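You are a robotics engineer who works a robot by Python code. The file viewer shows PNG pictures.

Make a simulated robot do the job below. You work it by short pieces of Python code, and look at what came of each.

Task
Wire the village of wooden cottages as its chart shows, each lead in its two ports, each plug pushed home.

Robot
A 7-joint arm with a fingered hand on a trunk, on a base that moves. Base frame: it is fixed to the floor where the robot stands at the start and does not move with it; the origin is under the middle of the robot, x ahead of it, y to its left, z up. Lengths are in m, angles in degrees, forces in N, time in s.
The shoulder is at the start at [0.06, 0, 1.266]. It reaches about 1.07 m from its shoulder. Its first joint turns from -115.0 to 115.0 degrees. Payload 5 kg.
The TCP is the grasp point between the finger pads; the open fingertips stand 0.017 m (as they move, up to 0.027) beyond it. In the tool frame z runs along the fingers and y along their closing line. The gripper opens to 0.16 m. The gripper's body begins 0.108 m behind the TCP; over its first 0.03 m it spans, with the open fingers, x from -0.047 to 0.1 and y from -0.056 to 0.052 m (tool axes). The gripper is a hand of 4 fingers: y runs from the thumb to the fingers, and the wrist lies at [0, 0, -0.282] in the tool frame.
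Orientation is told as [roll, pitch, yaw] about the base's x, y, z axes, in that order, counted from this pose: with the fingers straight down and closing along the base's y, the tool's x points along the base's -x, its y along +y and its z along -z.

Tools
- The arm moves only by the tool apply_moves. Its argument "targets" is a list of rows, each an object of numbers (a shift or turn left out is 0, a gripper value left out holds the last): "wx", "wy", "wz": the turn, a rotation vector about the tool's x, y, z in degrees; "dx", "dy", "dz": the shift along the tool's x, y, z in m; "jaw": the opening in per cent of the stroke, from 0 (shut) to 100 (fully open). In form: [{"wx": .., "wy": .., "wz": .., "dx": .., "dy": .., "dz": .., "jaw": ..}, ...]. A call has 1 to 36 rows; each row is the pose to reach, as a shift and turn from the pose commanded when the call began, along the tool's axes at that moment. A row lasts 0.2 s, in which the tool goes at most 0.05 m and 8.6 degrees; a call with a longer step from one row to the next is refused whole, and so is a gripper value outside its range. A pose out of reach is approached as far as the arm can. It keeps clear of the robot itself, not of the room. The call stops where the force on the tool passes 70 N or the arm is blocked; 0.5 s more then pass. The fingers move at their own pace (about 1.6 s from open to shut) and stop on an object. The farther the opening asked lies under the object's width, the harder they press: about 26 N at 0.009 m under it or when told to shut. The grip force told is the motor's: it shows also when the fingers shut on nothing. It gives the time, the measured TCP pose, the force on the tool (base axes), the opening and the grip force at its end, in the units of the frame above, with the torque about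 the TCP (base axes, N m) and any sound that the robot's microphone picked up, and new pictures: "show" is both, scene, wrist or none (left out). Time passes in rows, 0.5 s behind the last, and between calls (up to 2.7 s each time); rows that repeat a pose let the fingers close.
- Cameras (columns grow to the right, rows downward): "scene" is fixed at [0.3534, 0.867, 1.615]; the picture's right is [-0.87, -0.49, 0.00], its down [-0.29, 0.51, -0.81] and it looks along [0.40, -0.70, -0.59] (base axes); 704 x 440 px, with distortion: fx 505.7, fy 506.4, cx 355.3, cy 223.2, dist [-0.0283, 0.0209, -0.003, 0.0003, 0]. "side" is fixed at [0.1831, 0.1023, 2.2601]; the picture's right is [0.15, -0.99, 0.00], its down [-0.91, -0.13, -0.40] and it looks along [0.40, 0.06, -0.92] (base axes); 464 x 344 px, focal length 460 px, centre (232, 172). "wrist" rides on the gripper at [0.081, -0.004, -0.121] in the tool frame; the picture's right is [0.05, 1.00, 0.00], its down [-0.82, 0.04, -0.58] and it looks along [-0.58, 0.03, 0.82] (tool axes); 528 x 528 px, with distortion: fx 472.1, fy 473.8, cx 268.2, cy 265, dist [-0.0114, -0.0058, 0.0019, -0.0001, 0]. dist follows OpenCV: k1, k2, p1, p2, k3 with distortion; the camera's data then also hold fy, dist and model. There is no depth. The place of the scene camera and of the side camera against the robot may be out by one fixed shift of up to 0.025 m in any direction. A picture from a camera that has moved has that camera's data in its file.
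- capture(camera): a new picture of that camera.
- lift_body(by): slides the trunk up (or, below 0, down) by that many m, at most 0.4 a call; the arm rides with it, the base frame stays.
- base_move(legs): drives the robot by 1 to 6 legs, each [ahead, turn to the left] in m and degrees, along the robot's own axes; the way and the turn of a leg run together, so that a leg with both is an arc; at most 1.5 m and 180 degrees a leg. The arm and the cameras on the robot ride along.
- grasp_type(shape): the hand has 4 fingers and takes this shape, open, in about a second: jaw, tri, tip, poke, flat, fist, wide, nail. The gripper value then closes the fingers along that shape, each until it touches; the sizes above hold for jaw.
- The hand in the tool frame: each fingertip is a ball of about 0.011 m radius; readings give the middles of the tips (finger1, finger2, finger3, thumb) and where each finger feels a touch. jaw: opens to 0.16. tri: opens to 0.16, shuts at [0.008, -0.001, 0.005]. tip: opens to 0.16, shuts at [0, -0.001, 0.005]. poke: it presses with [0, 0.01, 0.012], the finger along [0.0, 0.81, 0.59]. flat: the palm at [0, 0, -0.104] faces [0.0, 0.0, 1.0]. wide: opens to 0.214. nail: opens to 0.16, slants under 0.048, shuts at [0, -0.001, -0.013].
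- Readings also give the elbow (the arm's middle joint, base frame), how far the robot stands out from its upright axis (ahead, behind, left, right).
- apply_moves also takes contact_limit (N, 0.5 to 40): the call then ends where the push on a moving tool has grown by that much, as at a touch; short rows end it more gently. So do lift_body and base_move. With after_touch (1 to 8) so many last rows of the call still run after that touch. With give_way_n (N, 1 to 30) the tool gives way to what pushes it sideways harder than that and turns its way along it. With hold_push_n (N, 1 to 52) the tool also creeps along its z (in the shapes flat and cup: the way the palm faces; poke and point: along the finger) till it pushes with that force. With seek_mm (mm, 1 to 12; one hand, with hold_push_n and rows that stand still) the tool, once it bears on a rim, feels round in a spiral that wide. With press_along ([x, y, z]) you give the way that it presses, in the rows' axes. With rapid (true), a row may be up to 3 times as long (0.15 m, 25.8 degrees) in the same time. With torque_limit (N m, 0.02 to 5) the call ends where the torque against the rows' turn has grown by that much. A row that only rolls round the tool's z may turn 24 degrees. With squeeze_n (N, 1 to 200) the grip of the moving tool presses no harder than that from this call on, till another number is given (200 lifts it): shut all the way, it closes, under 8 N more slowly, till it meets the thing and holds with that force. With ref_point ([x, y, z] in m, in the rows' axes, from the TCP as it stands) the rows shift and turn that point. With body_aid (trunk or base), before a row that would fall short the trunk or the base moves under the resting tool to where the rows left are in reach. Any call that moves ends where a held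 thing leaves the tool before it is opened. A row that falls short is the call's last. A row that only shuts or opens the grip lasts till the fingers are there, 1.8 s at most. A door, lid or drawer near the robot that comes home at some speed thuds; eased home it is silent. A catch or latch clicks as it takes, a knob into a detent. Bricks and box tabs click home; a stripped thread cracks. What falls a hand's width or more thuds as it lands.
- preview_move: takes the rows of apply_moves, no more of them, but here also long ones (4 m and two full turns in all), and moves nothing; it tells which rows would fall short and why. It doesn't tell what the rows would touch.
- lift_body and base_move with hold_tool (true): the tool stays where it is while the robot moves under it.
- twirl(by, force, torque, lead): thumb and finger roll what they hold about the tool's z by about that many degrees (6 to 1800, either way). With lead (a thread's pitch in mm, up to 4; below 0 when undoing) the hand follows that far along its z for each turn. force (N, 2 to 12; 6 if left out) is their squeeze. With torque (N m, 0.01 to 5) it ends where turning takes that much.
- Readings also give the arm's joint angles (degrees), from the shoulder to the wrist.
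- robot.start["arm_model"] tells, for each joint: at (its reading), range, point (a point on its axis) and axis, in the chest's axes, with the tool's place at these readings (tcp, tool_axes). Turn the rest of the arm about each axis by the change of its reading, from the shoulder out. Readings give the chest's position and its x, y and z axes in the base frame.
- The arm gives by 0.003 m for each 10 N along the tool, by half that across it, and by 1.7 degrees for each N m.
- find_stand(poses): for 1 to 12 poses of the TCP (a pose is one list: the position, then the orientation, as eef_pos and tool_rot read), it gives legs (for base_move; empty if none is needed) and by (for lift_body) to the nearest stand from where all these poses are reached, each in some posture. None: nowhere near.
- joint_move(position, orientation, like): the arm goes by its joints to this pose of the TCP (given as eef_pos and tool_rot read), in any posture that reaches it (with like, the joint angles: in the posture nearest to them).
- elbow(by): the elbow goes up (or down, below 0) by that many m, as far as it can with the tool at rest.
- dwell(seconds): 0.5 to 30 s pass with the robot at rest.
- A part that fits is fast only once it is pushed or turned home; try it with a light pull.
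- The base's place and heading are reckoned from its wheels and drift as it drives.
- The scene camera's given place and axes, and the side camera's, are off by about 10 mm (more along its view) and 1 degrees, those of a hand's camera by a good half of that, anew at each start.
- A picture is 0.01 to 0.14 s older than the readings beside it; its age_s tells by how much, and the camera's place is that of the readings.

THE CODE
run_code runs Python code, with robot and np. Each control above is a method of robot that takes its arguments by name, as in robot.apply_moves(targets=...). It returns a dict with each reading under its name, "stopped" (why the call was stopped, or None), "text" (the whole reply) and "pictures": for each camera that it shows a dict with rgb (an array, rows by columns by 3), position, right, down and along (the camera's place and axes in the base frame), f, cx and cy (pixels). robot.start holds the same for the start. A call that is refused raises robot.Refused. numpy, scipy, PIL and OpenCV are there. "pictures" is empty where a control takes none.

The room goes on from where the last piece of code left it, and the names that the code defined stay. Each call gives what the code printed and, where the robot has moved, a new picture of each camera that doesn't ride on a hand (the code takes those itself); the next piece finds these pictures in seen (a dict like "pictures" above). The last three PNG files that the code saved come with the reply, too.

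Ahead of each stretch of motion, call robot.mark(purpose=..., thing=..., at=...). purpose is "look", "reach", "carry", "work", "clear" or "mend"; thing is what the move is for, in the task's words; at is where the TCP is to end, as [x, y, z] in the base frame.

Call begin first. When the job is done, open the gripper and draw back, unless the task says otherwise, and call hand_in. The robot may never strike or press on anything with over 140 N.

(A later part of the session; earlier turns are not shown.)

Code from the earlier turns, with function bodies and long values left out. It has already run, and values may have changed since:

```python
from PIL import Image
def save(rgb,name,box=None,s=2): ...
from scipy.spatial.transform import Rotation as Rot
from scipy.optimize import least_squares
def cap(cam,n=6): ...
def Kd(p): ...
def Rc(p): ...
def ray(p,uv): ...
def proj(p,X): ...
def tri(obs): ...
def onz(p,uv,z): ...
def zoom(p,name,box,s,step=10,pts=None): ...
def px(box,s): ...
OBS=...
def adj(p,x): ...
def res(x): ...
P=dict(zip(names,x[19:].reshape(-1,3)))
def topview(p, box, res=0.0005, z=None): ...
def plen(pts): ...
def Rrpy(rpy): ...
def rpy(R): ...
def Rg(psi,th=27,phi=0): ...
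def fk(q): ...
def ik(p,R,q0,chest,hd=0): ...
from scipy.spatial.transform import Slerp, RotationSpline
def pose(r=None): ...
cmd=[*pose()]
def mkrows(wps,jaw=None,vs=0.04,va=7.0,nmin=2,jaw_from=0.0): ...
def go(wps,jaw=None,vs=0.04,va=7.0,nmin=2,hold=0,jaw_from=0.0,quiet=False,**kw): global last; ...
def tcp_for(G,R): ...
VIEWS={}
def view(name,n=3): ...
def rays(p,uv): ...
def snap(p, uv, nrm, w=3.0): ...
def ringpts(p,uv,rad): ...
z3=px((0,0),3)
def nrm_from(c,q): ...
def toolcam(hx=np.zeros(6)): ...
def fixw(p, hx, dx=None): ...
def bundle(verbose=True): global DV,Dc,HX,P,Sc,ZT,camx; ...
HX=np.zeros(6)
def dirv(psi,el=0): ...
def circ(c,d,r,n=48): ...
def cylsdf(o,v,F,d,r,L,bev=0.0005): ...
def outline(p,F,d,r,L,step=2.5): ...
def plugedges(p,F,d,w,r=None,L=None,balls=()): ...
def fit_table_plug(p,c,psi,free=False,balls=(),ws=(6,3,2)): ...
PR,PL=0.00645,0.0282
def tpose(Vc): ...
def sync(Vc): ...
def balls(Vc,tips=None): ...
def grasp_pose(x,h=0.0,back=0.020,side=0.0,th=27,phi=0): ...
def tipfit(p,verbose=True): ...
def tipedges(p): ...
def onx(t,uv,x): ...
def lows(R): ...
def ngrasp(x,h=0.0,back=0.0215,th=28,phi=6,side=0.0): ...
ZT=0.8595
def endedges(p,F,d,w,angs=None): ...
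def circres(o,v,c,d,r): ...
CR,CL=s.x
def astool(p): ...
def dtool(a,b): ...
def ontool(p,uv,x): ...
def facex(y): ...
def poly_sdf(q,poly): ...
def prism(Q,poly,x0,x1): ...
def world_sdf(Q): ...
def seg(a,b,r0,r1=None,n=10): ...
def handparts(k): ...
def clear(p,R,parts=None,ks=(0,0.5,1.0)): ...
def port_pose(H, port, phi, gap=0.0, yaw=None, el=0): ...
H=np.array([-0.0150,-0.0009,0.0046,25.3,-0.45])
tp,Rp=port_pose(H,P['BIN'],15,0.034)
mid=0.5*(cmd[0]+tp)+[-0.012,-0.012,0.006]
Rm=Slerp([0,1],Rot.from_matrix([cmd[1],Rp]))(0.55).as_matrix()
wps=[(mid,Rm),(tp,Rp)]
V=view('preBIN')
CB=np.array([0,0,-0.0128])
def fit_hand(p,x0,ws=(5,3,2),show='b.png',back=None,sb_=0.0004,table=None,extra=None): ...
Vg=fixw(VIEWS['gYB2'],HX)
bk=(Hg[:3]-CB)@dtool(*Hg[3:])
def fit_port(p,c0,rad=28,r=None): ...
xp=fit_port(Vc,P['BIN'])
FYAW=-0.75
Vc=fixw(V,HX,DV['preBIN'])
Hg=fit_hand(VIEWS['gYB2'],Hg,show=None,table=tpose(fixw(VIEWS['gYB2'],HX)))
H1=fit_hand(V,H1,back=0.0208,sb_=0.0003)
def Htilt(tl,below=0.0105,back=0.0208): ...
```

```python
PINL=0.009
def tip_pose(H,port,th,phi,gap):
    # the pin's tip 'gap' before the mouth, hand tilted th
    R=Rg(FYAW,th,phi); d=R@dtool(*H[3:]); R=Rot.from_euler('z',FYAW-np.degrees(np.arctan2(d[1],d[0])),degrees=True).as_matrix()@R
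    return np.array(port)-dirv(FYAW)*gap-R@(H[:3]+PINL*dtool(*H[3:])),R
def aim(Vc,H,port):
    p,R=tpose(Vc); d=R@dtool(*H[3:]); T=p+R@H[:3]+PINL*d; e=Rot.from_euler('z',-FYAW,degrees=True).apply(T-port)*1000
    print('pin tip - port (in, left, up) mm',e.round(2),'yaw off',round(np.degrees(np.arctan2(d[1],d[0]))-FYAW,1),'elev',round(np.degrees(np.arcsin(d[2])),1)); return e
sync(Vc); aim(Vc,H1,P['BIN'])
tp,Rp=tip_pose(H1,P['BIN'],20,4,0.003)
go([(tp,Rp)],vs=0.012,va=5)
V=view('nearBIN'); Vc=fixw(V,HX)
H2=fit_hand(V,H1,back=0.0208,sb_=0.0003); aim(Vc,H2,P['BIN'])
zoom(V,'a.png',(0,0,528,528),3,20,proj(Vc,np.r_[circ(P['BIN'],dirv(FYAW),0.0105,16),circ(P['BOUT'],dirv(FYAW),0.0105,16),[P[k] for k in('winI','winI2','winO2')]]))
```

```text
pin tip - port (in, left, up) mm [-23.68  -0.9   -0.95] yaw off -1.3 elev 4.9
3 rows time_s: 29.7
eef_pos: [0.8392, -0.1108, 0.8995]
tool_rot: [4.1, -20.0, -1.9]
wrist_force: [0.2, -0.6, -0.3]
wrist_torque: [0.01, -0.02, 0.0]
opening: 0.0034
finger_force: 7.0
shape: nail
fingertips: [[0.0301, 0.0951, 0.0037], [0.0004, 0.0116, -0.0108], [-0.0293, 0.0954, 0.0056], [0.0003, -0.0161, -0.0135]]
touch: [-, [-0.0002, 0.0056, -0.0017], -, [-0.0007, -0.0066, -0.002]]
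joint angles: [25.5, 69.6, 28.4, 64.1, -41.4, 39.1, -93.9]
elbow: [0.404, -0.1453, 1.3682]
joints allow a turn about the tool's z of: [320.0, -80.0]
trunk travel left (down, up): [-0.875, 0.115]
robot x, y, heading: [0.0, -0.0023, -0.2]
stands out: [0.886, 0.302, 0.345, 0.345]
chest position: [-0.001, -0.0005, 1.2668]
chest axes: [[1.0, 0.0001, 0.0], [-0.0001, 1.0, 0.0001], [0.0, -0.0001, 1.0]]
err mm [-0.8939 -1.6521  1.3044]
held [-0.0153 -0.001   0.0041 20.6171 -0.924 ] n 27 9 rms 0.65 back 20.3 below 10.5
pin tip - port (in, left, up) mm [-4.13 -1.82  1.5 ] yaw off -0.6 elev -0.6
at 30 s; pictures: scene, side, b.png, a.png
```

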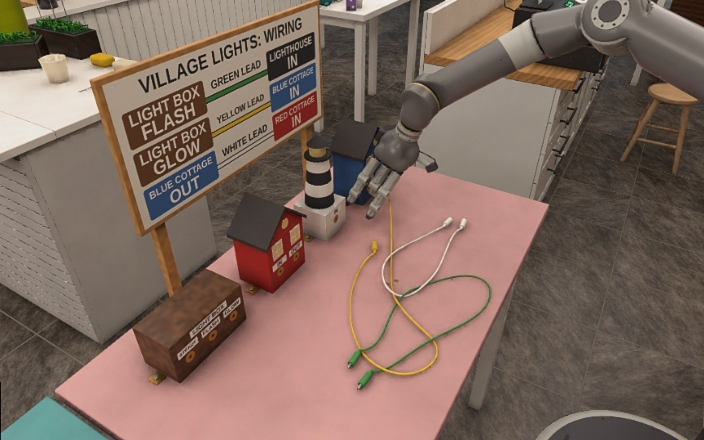

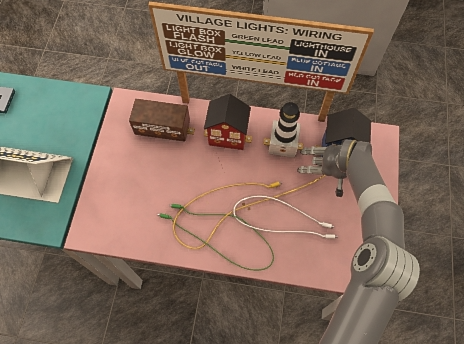

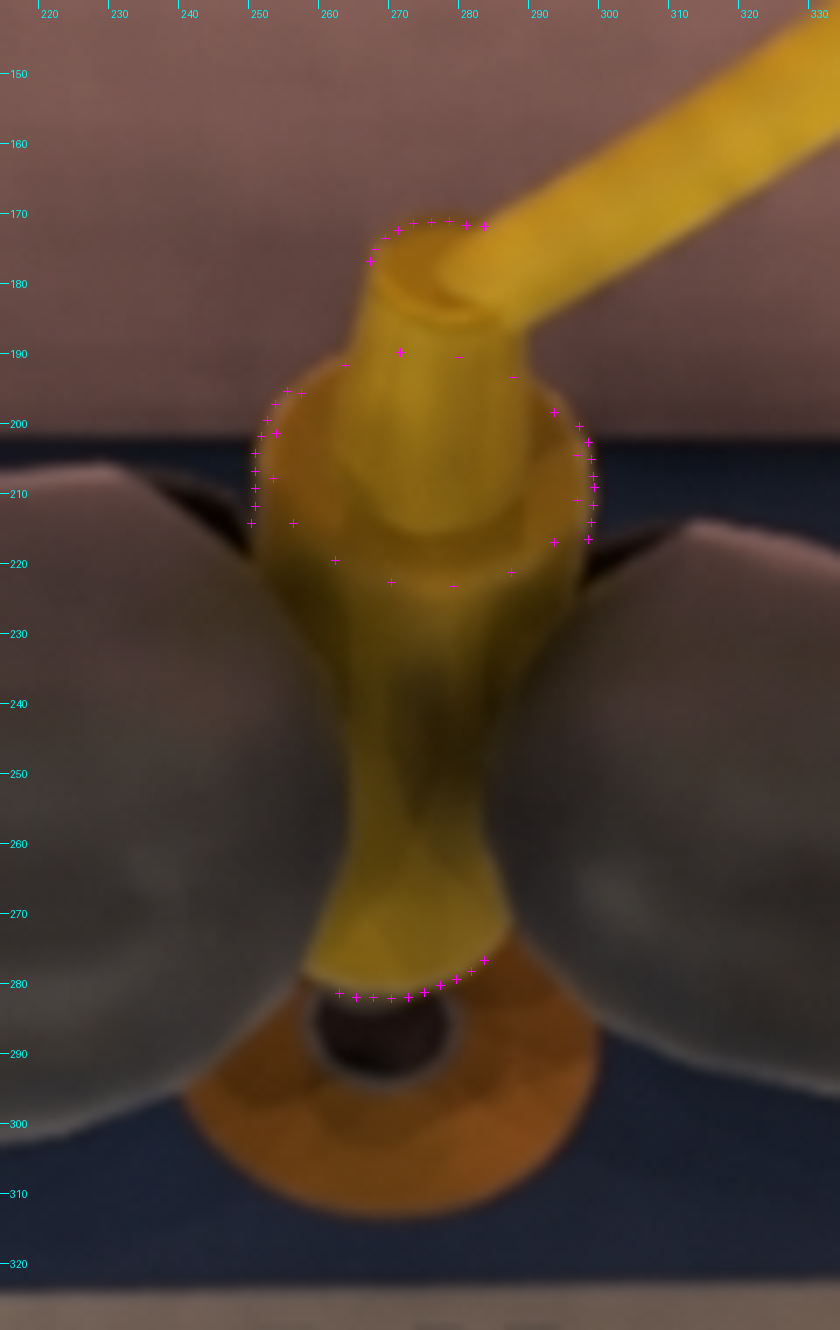

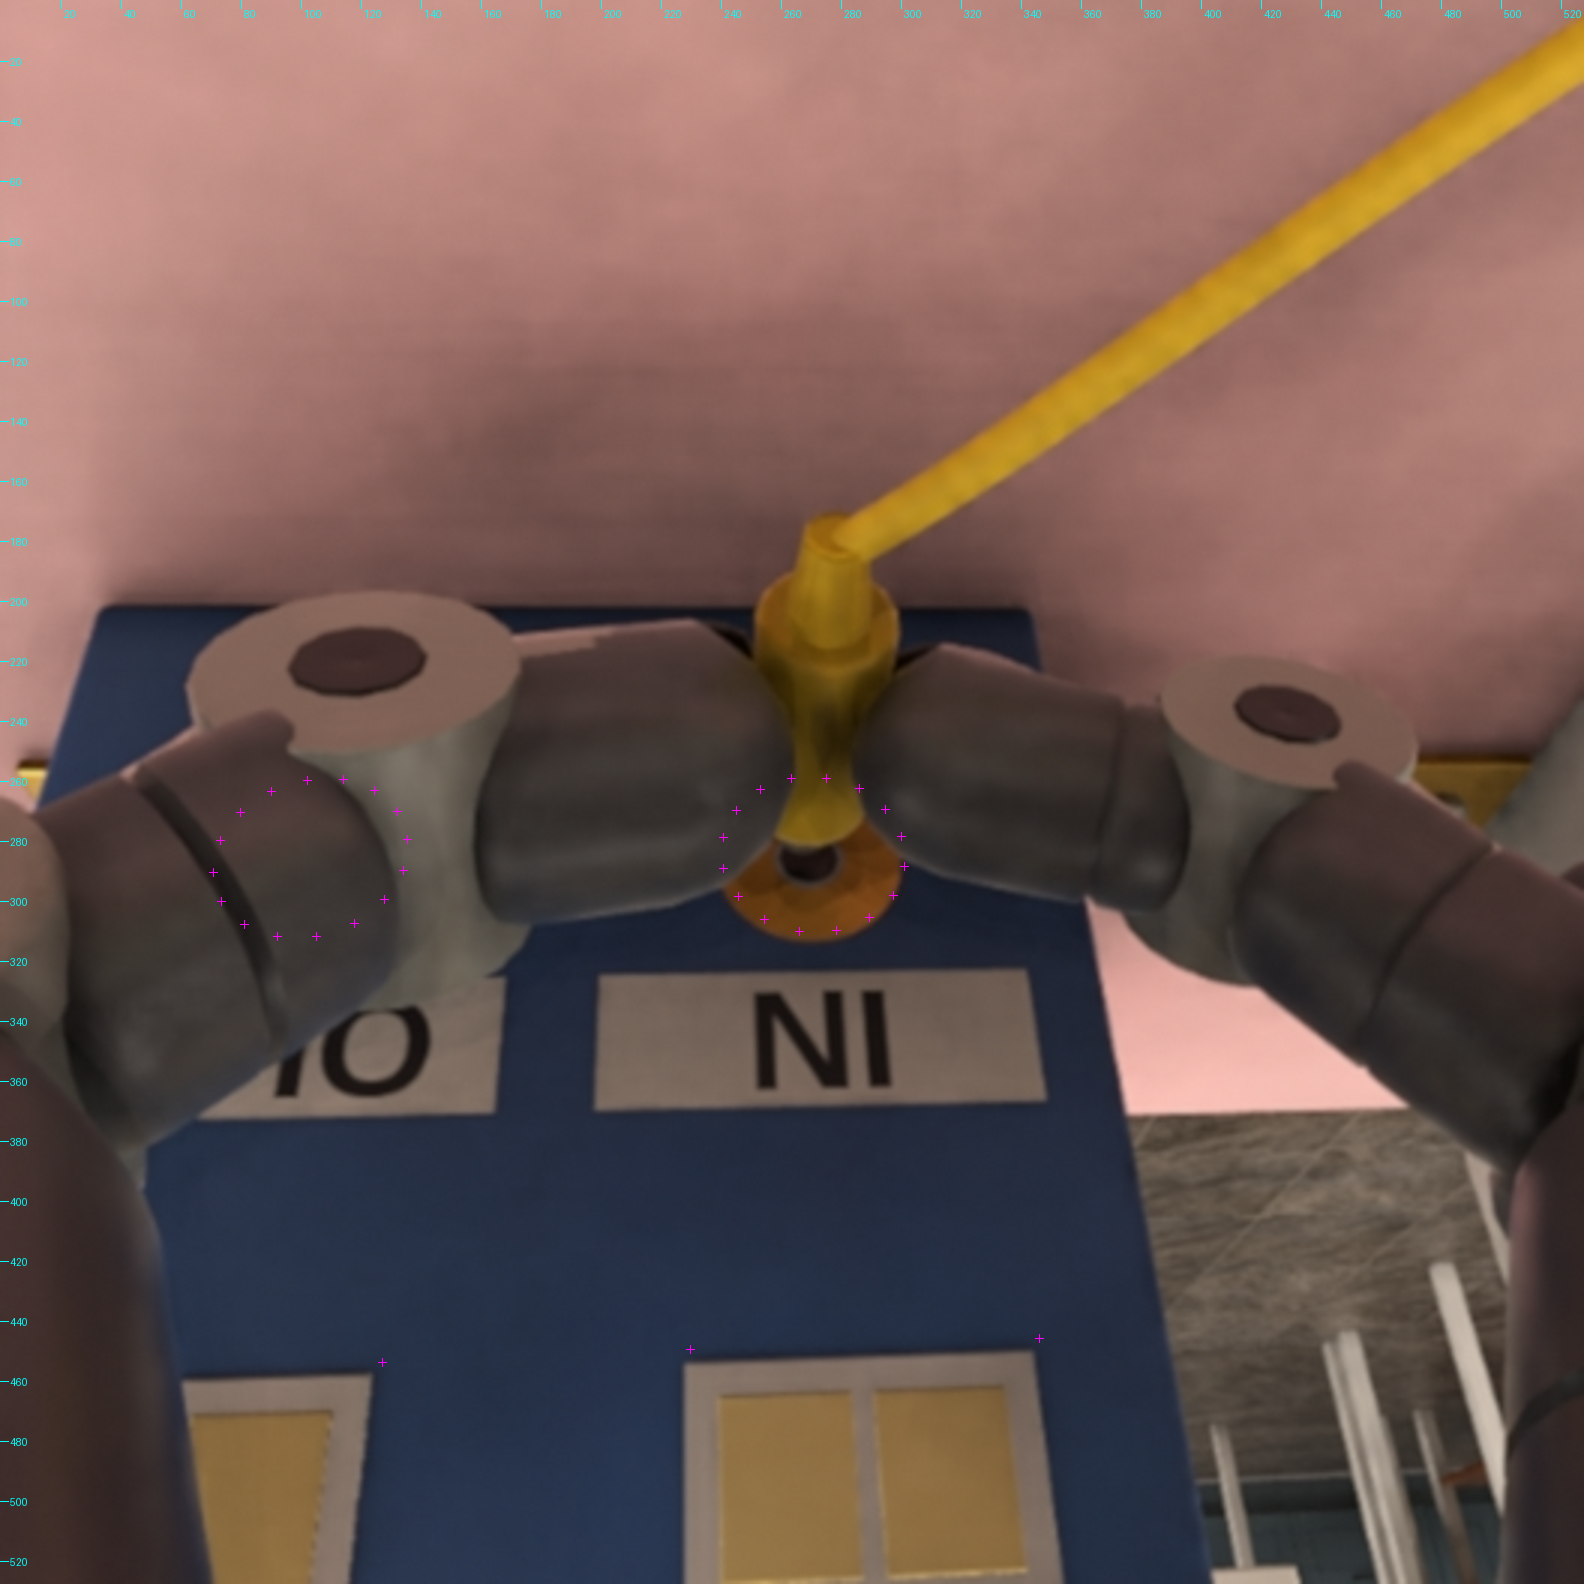

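```python
RR=0.0105
def localize(V,port,H=None,pts=(),st=0.001,show='a.png',hole=True,dx0=None):
    Vc=fixw(V,HX); n=dirv(FYAW); dx=np.zeros(6) if dx0 is None else dx0.copy(); tf=tipfit(V); tf[:,0]=0
    for w in(7,3,2):
        q=adj(Vc,dx); p,R=tpose(q); C=circ(port,n,RR,48); e=proj(q,C); nr=nrm_from(proj(q,port),e); o,v=rays(q,e); ok=(e>3).all(1)&(e<524).all(1)
        for c,rad,s_ in((tf[0],0.013,-1),(tf[1],0.011,1)):
            for k in np.linspace(0,1,6):
                cc=p+R@(c+k*np.array([0,s_*0.024,-0.010])); ok&=np.linalg.norm(np.cross(cc-o,v),axis=1)>rad+0.0012+0.003*k
        if H is not None: ok&=cylsdf(o,v,p+R@H[:3],R@dtool(*H[3:]),PR,PL)>0.0012
        e,s_=snap(q,e[ok],nr[ok],w); e=e[s_>2]
        def f(x):
            q=adj(Vc,np.r_[x[:3]+Rot.from_rotvec(x[3:]).apply(Vc['position']-port)-(Vc['position']-port),x[3:]]); o,v=rays(q,e)
            r=[circres(o,v,port,n,RR)/0.0003,x[:3]/st,x[3:]/np.radians(0.12)]
            for X,uv in pts: r.append((proj(q,X)-uv)/0.8)
            return np.concatenate(r)
        s=least_squares(f,np.zeros(6),loss='soft_l1',x_scale=1e-3); x=s.x
        dx=np.r_[x[:3]+Rot.from_rotvec(x[3:]).apply(Vc['position']-port)-(Vc['position']-port),x[3:]]
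    q=adj(Vc,dx); print('view shift mm',(x[:3]*1000).round(2),np.degrees(x[3:]).round(2),'n',len(e),'rms',np.sqrt(np.mean(s.fun[:len(e)]**2)).round(2),[(proj(q,X)-uv).round(1).tolist() for X,uv in pts])
    if show:
        u=proj(q,port).astype(int); ex=[e,proj(q,circ(port,n,0.0033,12))]
        zoom(V,show,(u[0]-60,u[1]-55,u[0]+60,u[1]+45),8,10,np.concatenate(ex))
    return q
pts=[(P['winI'],z3(684,1363)),(P['winI2'],z3(1034,1351)),(P['winO2'],z3(372,1374)),(P['t_blueL'],z3(1029,608)),(P['t_blueR'],z3(102,605))]
q=localize(V,P['BIN'],H2,show=None); aim(q,H2,P['BIN']); aim(q,H1,P['BIN'])
Vc=localize(V,P['BIN'],H2,pts); aim(Vc,H2,P['BIN']); aim(Vc,H1,P['BIN'])
```

```text
view shift mm [-0.35  0.53 -0.92] [-0. -0. -0.] n 18 rms 0.1 []
pin tip - port (in, left, up) mm [-4.48 -1.29  0.58] yaw off -0.6 elev -0.6
pin tip - port (in, left, up) mm [-3.42 -1.06  0.18] yaw off -0.3 elev -0.1
view shift mm [ 0.24  0.6  -1.19] [-0.05 -0.01 -0.  ] n 18 rms 0.15 [[-0.1, -0.1], [0.3, 0.4], [0.4, 0.7], [-1.1, 1.0], [0.3, -0.1]]
pin tip - port (in, left, up) mm [-3.89 -1.21  0.31] yaw off -0.6 elev -0.6
pin tip - port (in, left, up) mm [-2.83 -0.99 -0.1 ] yaw off -0.3 elev -0.1
at 30 s; pictures: a.png
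```

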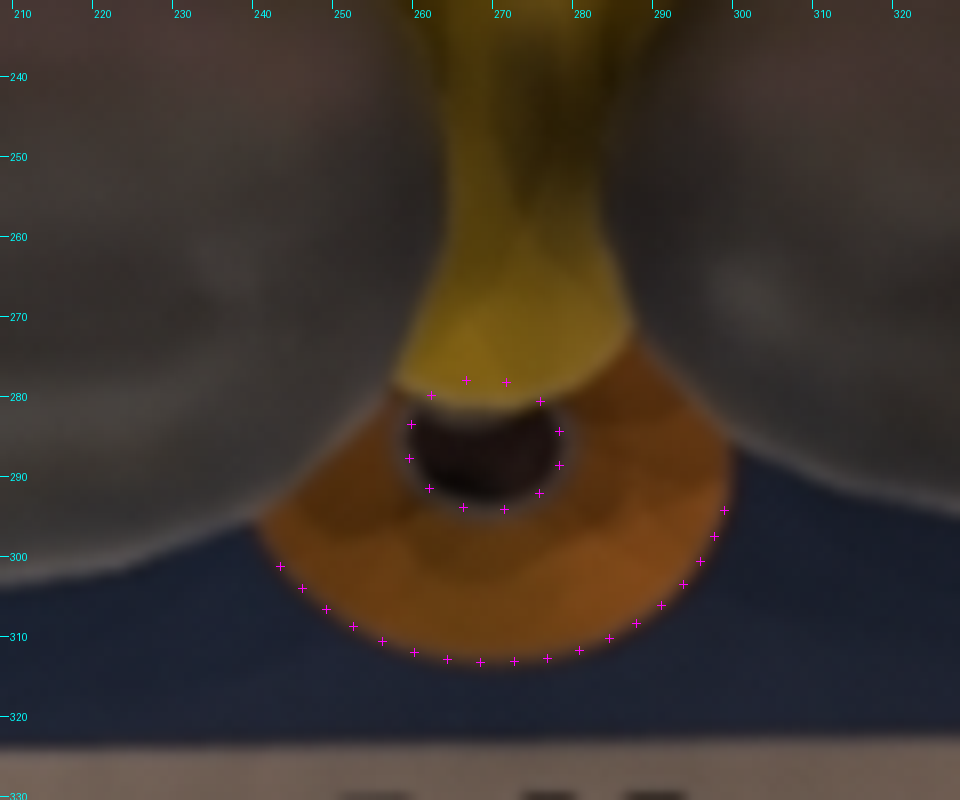

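```python
H=0.5*(H1+H2); sync(Vc)
robot.mark(purpose='work',thing='yellow lead plug into blue cottage IN',at=list(map(float,tip_pose(H,P['BIN'],21,4,-0.009)[0])))
wps=[tip_pose(H,P['BIN'],20.5,4,0.002),tip_pose(H,P['BIN'],21,4,-0.001),tip_pose(H,P['BIN'],21.5,4,-0.0055)]
print([clear(*w,ks=(1.5,)) for w in wps])
go(wps,vs=0.0016,va=3,contact_limit=3.5)
V=view('inBIN'); H3=fit_hand(V,H,back=0.0208,sb_=0.0003); Vc=localize(V,P['BIN'],H3); aim(Vc,H3,P['BIN'])
```

```text
[(np.float64(10.4), 'f3-lh1.5'), (np.float64(9.1), 'f3-blueroof1.5'), (np.float64(5.5), 'f3-blueroof1.5')]
7 rows time_s: 31.6
eef_pos: [0.8463, -0.1091, 0.8971]
tool_rot: [4.5, -21.5, -1.8]
wrist_force: [-0.2, -0.1, 0.6]
wrist_torque: [-0.02, 0.0, -0.05]
opening: 0.0029
finger_force: 9.4
shape: nail
fingertips: [[0.0301, 0.0951, 0.0037], [0.0004, 0.0116, -0.0108], [-0.0293, 0.0954, 0.0056], [0.0003, -0.0161, -0.0135]]
touch: [-, [0.0014, 0.0047, -0.0023], -, [-0.0016, -0.0083, -0.0025]]
joint angles: [25.7, 70.2, 28.9, 63.8, -41.2, 37.3, -93.9]
elbow: [0.406, -0.1466, 1.3643]
joints allow a turn about the tool's z of: [320.0, -90.0]
trunk travel left (down, up): [-0.875, 0.115]
robot x, y, heading: [0.0, -0.0023, -0.2]
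stands out: [0.892, 0.302, 0.345, 0.345]
chest position: [-0.0009, -0.0004, 1.2668]
chest axes: [[1.0, 0.0, -0.0001], [0.0, 1.0, 0.0], [0.0001, 0.0, 1.0]]
stopped in row 7: the force on the tool changed by as much as was asked; the commanded pose now lies on the row's line, as far along as the tool got
err mm [-2.8581  0.1259 -0.2338]
held [-0.0149 -0.001   0.0046 20.5953 -0.7803] n 28 9 rms 0.77 back 20.1 below 11.1
view shift mm [-0.48  0.24 -1.22] [-0. -0. -0.] n 13 rms 0.07 []
pin tip - port (in, left, up) mm [ 2.7  -0.1  -0.29] yaw off -0.1 elev 0.9
at 32 s; pictures: scene, side, b.png, a.png
```

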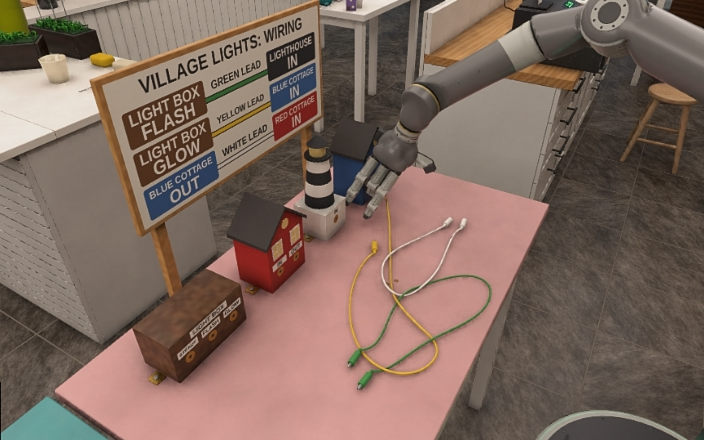

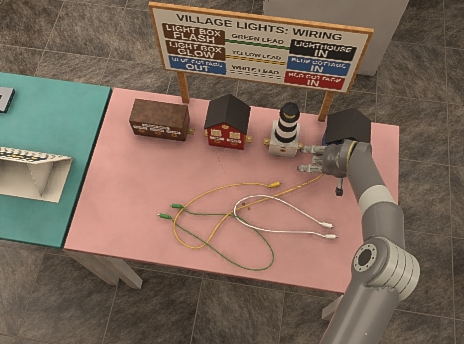

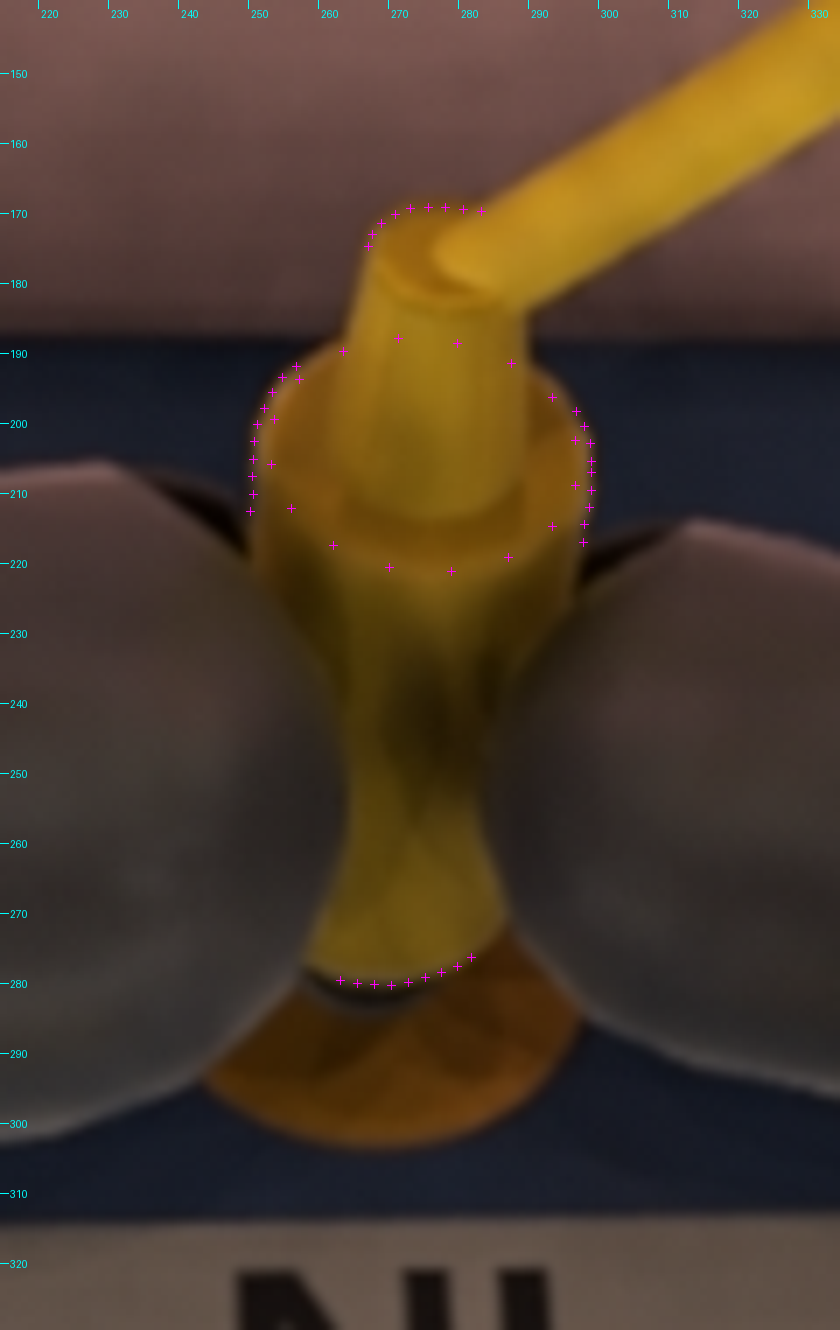

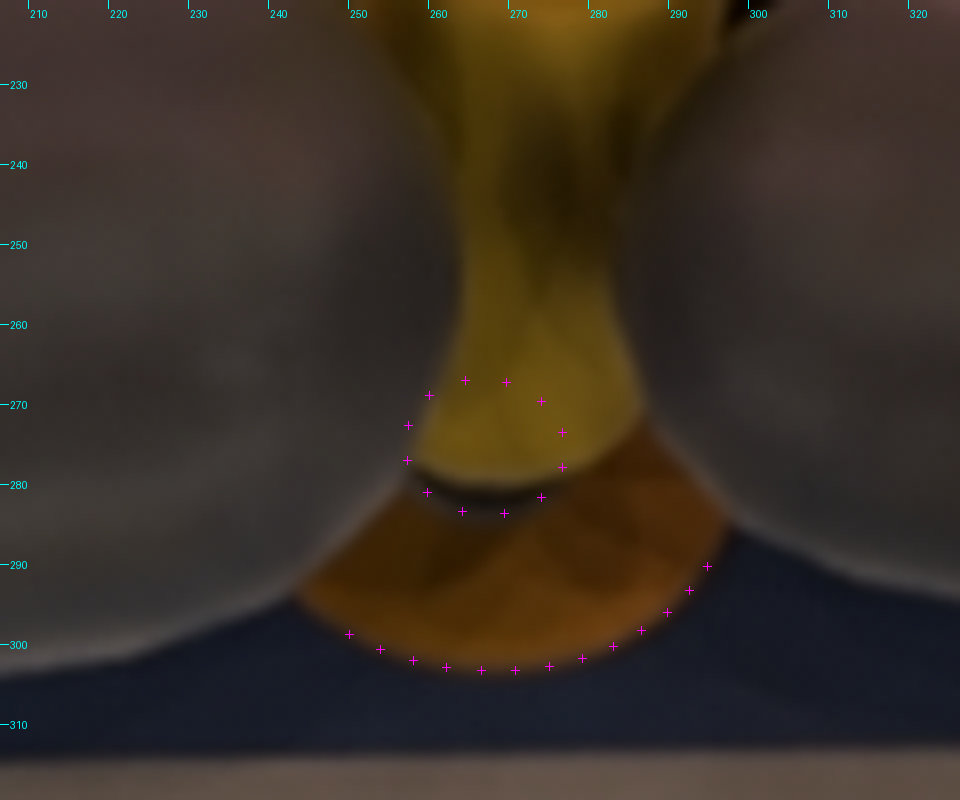

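```python
def push_pose(H,port,th,phi,gap):
    # the plug level on the port's axis, its front face 'gap' before the wall, hand tilted th about the pinch
    d=dtool(*H[3:]); bk=(H[:3]-CB)@d; Cc=H[:3]-d*bk; R=tip_pose(H,port,th,phi,0)[1]
    return np.array(port)-dirv(FYAW)*(gap+bk)-R@Cc,R
sync(Vc)
wps=[push_pose(H3,P['BIN'],22.5,4,0.003),push_pose(H3,P['BIN'],24,4,-0.0025)]
print([clear(*w,ks=(1.5,)) for w in wps],[w[0]-cmd[0] for w in wps])
go(wps,vs=0.0016,va=3,contact_limit=12)
V=view('inBIN2'); H4=fit_hand(V,H3,back=0.019,sb_=0.002); Vc=localize(V,P['BIN'],H4); aim(Vc,H4,P['BIN'])
```

```text
[(np.float64(5.9), 'f3-blueroof1.5'), (np.float64(3.0), 'f3-blueroof1.5')] [array([0.0033, 0.    , 0.0008]), array([ 0.0088, -0.0001,  0.0009])]
7 rows time_s: 33.5
eef_pos: [0.8552, -0.1091, 0.9001]
tool_rot: [4.4, -23.7, -1.6]
wrist_force: [-4.1, -1.6, 0.3]
wrist_torque: [0.01, 0.03, 0.01]
opening: 0.0023
finger_force: 15.5
shape: nail
fingertips: [[0.0292, 0.0951, 0.0044], [0.0004, 0.0116, -0.0108], [-0.0293, 0.0954, 0.0056], [0.0003, -0.0161, -0.0135]]
touch: [-, [0.0035, 0.005, -0.0014], -, [0.0022, -0.0074, -0.0013]]
joint angles: [25.8, 70.1, 28.8, 64.5, -41.1, 34.0, -92.5]
elbow: [0.4056, -0.1459, 1.3639]
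joints allow a turn about the tool's z of: [330.0, -90.0]
trunk travel left (down, up): [-0.875, 0.115]
robot x, y, heading: [0.0, -0.0023, -0.2]
stands out: [0.899, 0.302, 0.345, 0.345]
chest position: [-0.0012, -0.0005, 1.2668]
chest axes: [[1.0, 0.0, 0.0001], [0.0, 1.0, 0.0001], [-0.0001, -0.0001, 1.0]]
err mm [-0.658   0.1371  1.726 ]
held [-0.0137 -0.0029 -0.0011 11.7545 -3.2954] n 33 8 rms 1.4 back 16.0 below 8.7
Traceback (most recent call last):
  File "code35", line 10, in <module>
    V=view('inBIN2'); H4=fit_hand(V,H3,back=0.019,sb_=0.002); Vc=localize(V,P['BIN'],H4); aim(Vc,H4,P['BIN'])
                                                                 ~~~~~~~~^^^^^^^^^^^^^^^
  File "code33", line 17, in localize
    s=least_squares(f,np.zeros(6),loss='soft_l1',x_scale=1e-3); x=s.x
  File "code33", line 13, in f
    q=adj(Vc,np.r_[x[:3]+Rot.from_rotvec(x[3:]).apply(Vc['position']-port)-(Vc['position']-port),x[3:]]); o,v=rays(q,e)
                                                                                                              ~~~~^^^^^
  File "code10", line 4, in rays
    K,d=Kd(p); x=cv2.undistortPoints(np.asarray(uv,float).reshape(-1,1,2),K,d)[:,0]
                 ~~~~~~~~~~~~~~~~~~~^^^^^^^^^^^^^^^^^^^^^^^^^^^^^^^^^^^^^^^^^^
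cv2.error: OpenCV(4.12.0) /io/opencv/modules/calib3d/src/undistort.dispatch.cpp:347: error: (-215:Assertion failed) CV_IS_MAT(_src) && CV_IS_MAT(_dst) && (_src->rows == 1 || _src->cols == 1) && (_dst->rows == 1 || _dst->cols == 1) && _src->cols + _src->rows - 1 == _dst->rows + _dst->cols - 1 && (CV_MAT_TYPE(_src->type) == CV_32FC2 || CV_MAT_TYPE(_src->type) == CV_64FC2) && (CV_MAT_TYPE(_dst->type) == CV_32FC2 || CV_MAT_TYPE(_dst->type) == CV_64FC2) in function 'cvUndistortPointsInternal'
at 34 s; pictures: scene, side, b.png
```

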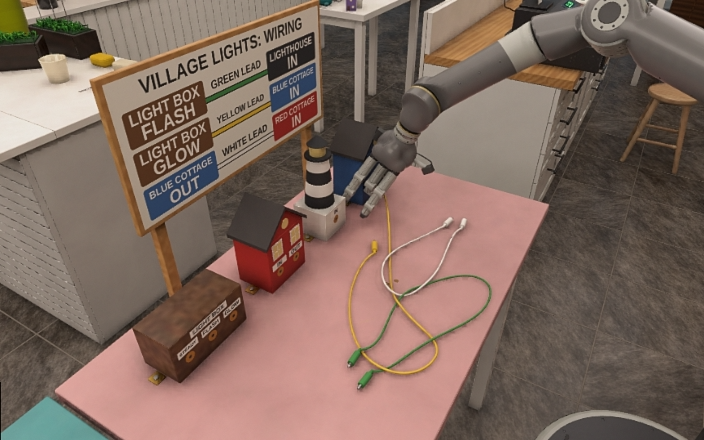

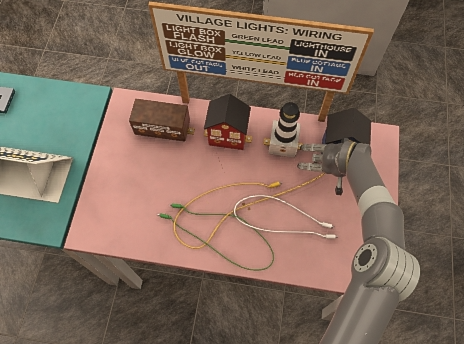

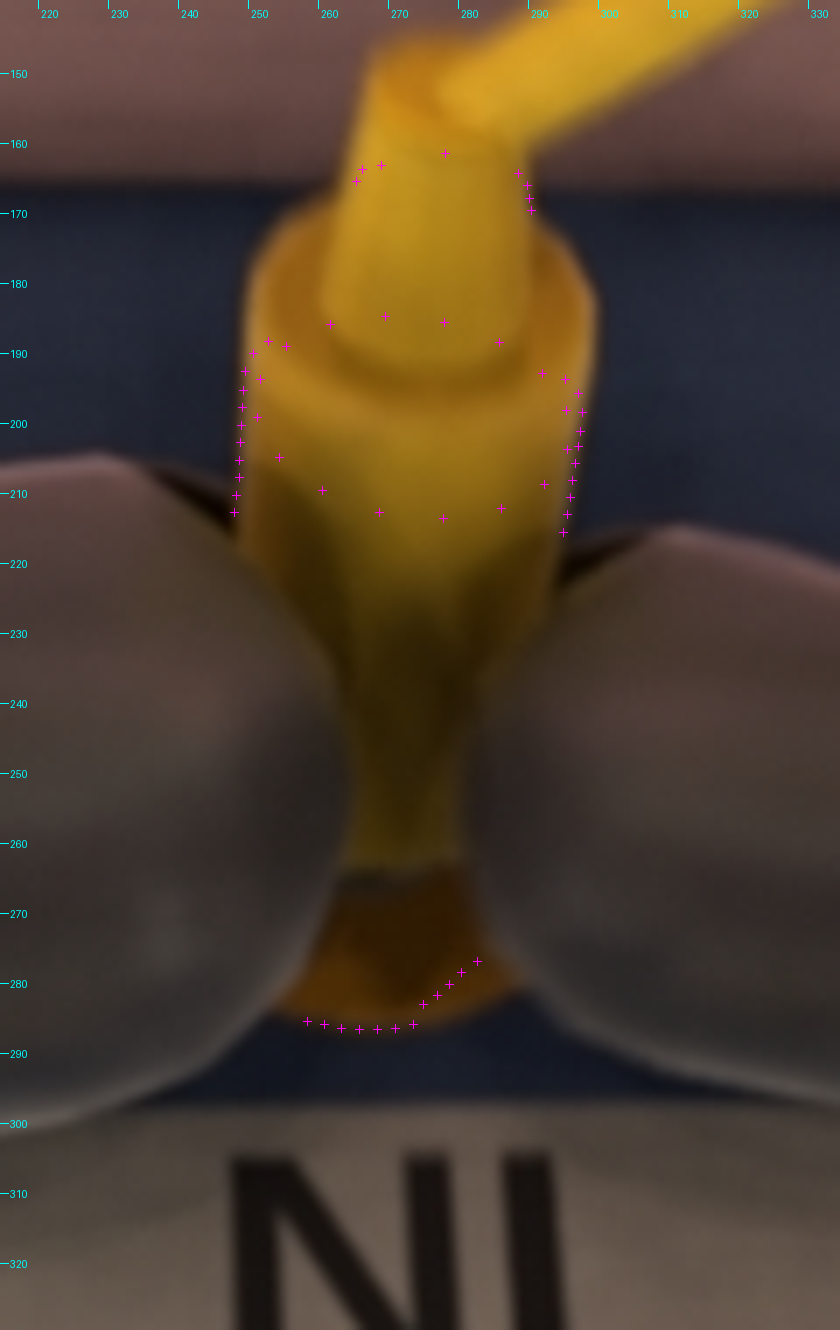

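```python
p_,R_=tpose(fixw(VIEWS['inBIN'],HX)); p2,R2=tpose(fixw(V,HX))
Fw=p_+R_@H3[:3]; dw=R_@dtool(*H3[3:]); d2=R2.T@dw
g=np.r_[R2.T@(Fw-p2),np.degrees(np.arctan2(d2[2],-d2[0])),np.degrees(np.arcsin(d2[1]))]; print(g,p2-p_)
H4=fit_hand(V,g,ws=(6,4,3,2),back=(g[:3]-CB)@dtool(*g[3:]),sb_=0.002)
try:
    Vc=localize(V,P['BIN'],H4,show=None); aim(Vc,H4,P['BIN'])
except Exception as e: print('no ring')
aim(fixw(V,HX),H4,P['BIN'])
zoom(V,'a.png',(0,0,528,528),3,20)
S1=cap('scene');D1=cap('side'); a=zoom(S1,None,(335,130,445,230),8); b=zoom(D1,None,(290,120,380,220),8)
im=Image.new('RGB',(a.width+b.width,a.height)); im.paste(a,(0,0)); im.paste(b,(a.width,0)); im.save('c.png')
```

```text
[-0.0079 -0.0008  0.0029 22.9659 -1.0279] [ 0.0072 -0.0003  0.0006]
held [-0.0074 -0.0015  0.0025 21.7188 -0.4689] n 41 9 rms 0.37 back 12.5 below 11.4
view shift mm [-0.27  0.65 -0.41] [-0. -0. -0.] n 6 rms 0.16 []
pin tip - port (in, left, up) mm [ 2.26 -0.29  0.87] yaw off 0.4 elev 2.1
pin tip - port (in, left, up) mm [ 2.54 -0.94  1.29] yaw off 0.4 elev 2.1
at 34 s; pictures: b.png, a.png, c.png
```

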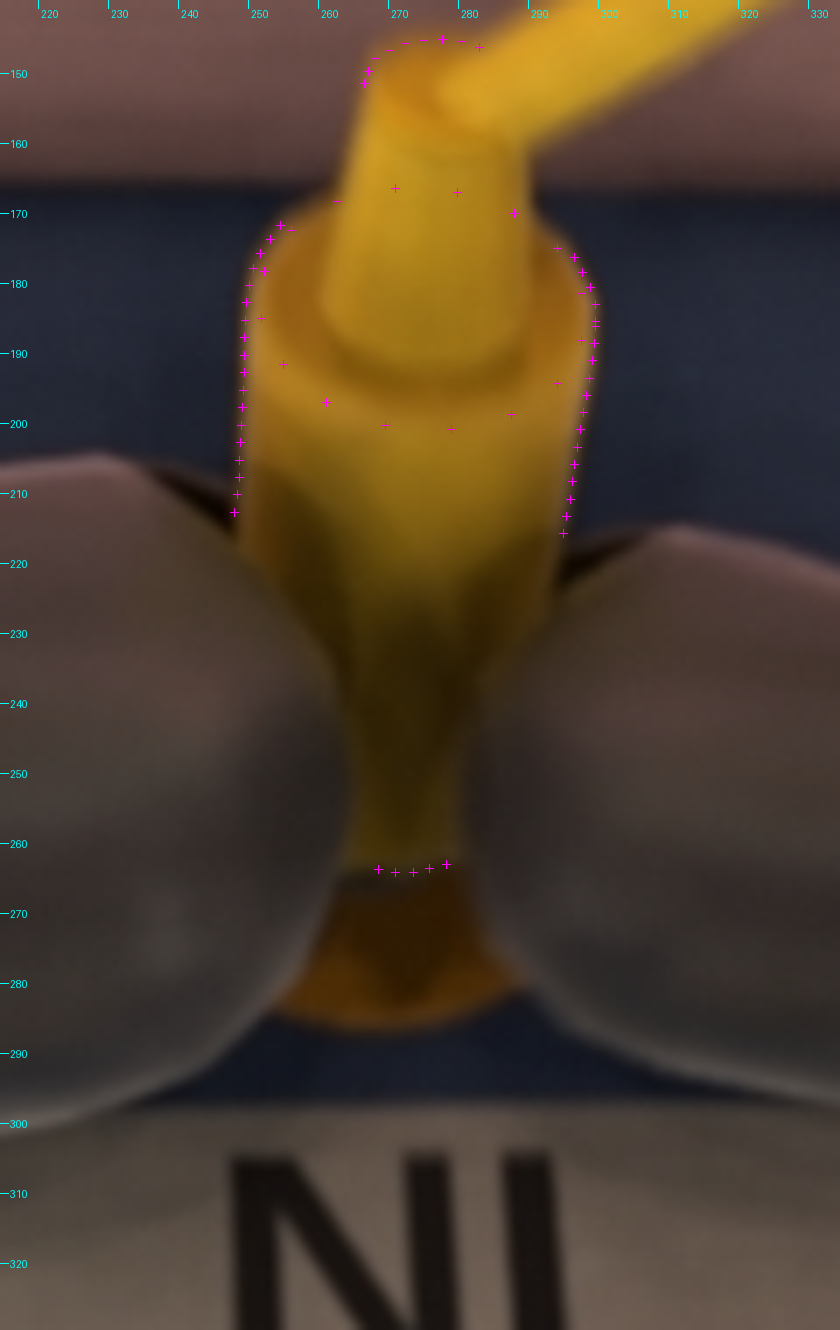

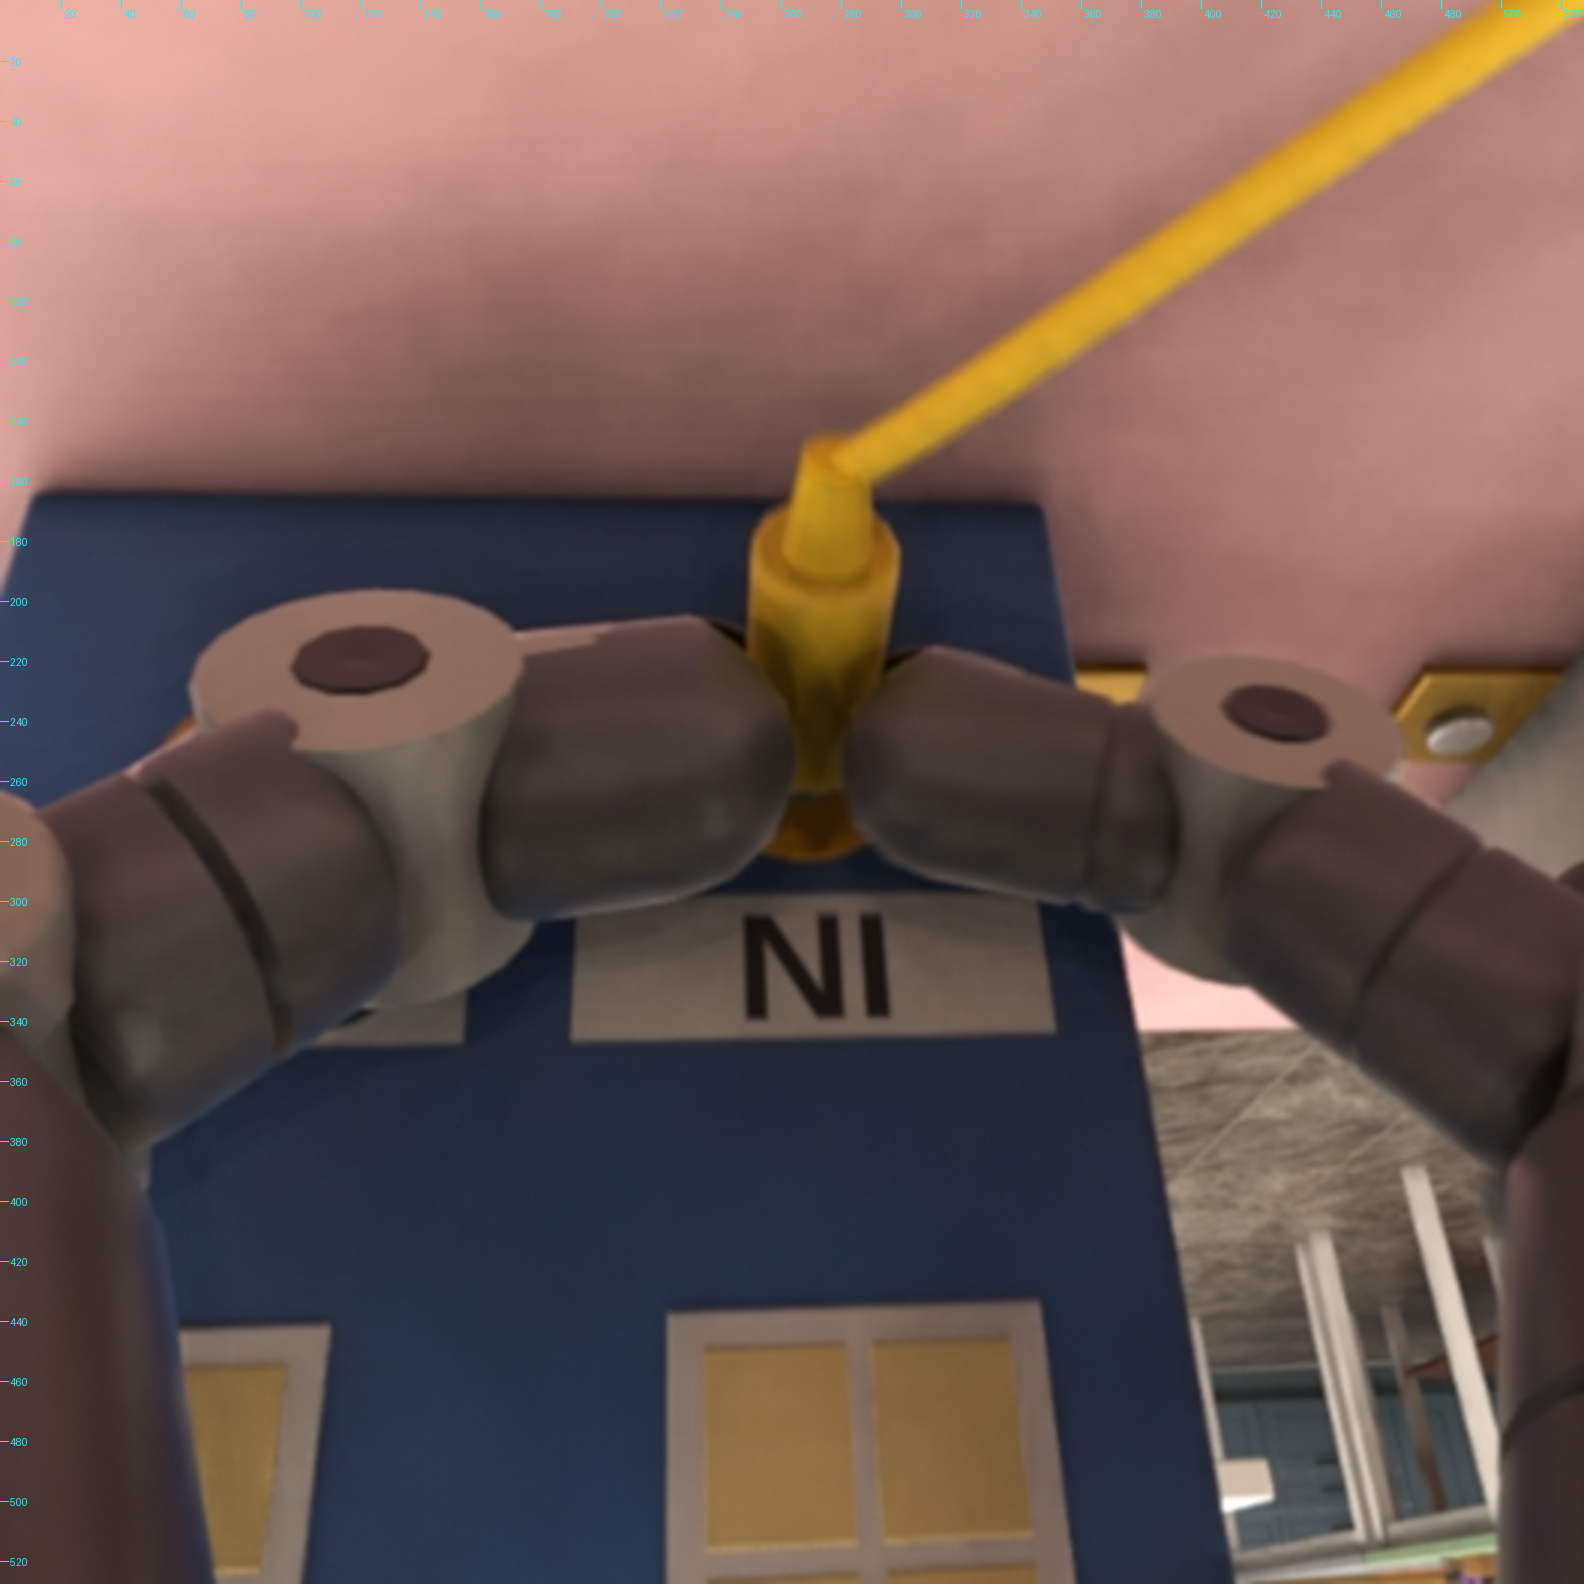

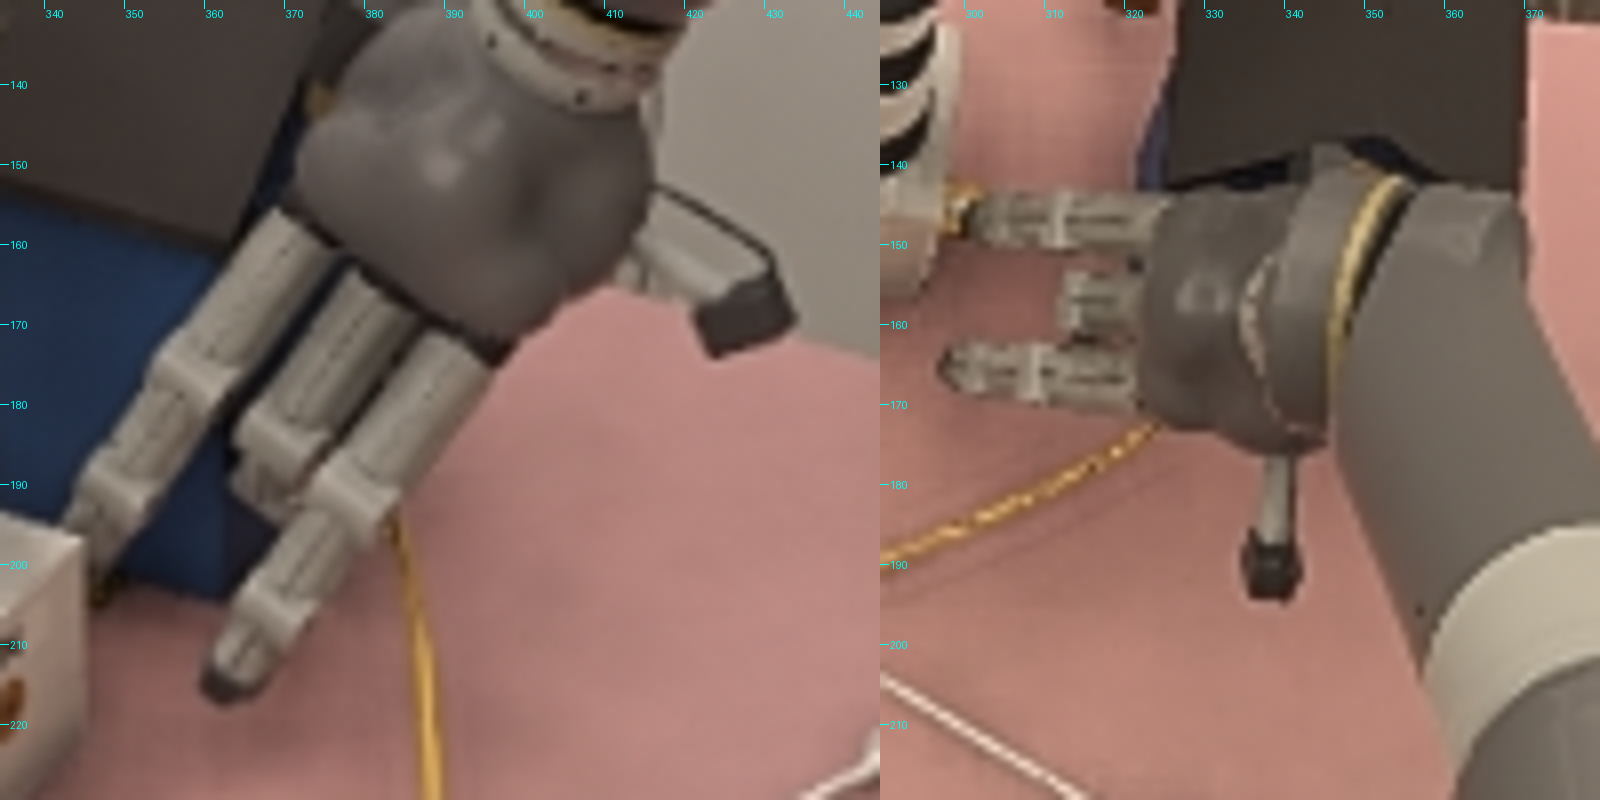

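```python
sync(Vc); D=dirv(FYAW)
robot.mark(purpose='work',thing='yellow lead plug in blue cottage IN',at=list(map(float,cmd[0]-D*0.0025)))
go([(cmd[0]-D*0.0025,cmd[1])],vs=0.0015,hold=3)
V=view('inBIN3'); H5=fit_hand(V,H4,ws=(6,4,3,2),back=0.0128,sb_=0.002)
pts=[]
Vc=localize(V,P['BIN'],H5,show=None); aim(Vc,H5,P['BIN'])
```

```text
5 rows time_s: 35.3
eef_pos: [0.8552, -0.1105, 0.9003]
tool_rot: [4.5, -23.9, -1.5]
wrist_force: [3.8, -0.1, -0.8]
mean force: [3.85, -0.84, -0.57]
wrist_torque: [0.03, 0.0, -0.01]
opening: 0.001
finger_force: 14.8
shape: nail
fingertips: [[0.0292, 0.0951, 0.0044], [0.0, 0.0109, -0.0116], [-0.0293, 0.0954, 0.0056], [0.0006, -0.0142, -0.0127]]
touch: [-, [0.0065, 0.0045, -0.0013], -, [0.0014, -0.0082, -0.0004]]
joint angles: [25.9, 69.9, 28.8, 64.8, -41.1, 33.6, -92.3]
elbow: [0.4054, -0.1471, 1.3646]
joints allow a turn about the tool's z of: [330.0, -90.0]
trunk travel left (down, up): [-0.875, 0.115]
robot x, y, heading: [0.0001, -0.0023, -0.2]
stands out: [0.899, 0.302, 0.345, 0.345]
chest position: [-0.0004, -0.0005, 1.2668]
chest axes: [[1.0, 0.0001, -0.0004], [-0.0001, 1.0, 0.0001], [0.0004, -0.0001, 1.0]]
err mm [ 3.2631 -1.4527  1.4278]
held [-0.007  -0.0014  0.0028 22.4331 -0.2575] n 37 10 rms 0.38 back 12.4 below 11.8
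view shift mm [-0.15 -0.33 -0.35] [-0. -0.  0.] n 4 rms 0.15 []
pin tip - port (in, left, up) mm [1.92 0.05 0.95] yaw off 0.7 elev 1.5
at 36 s; pictures: scene, side, b.png
```

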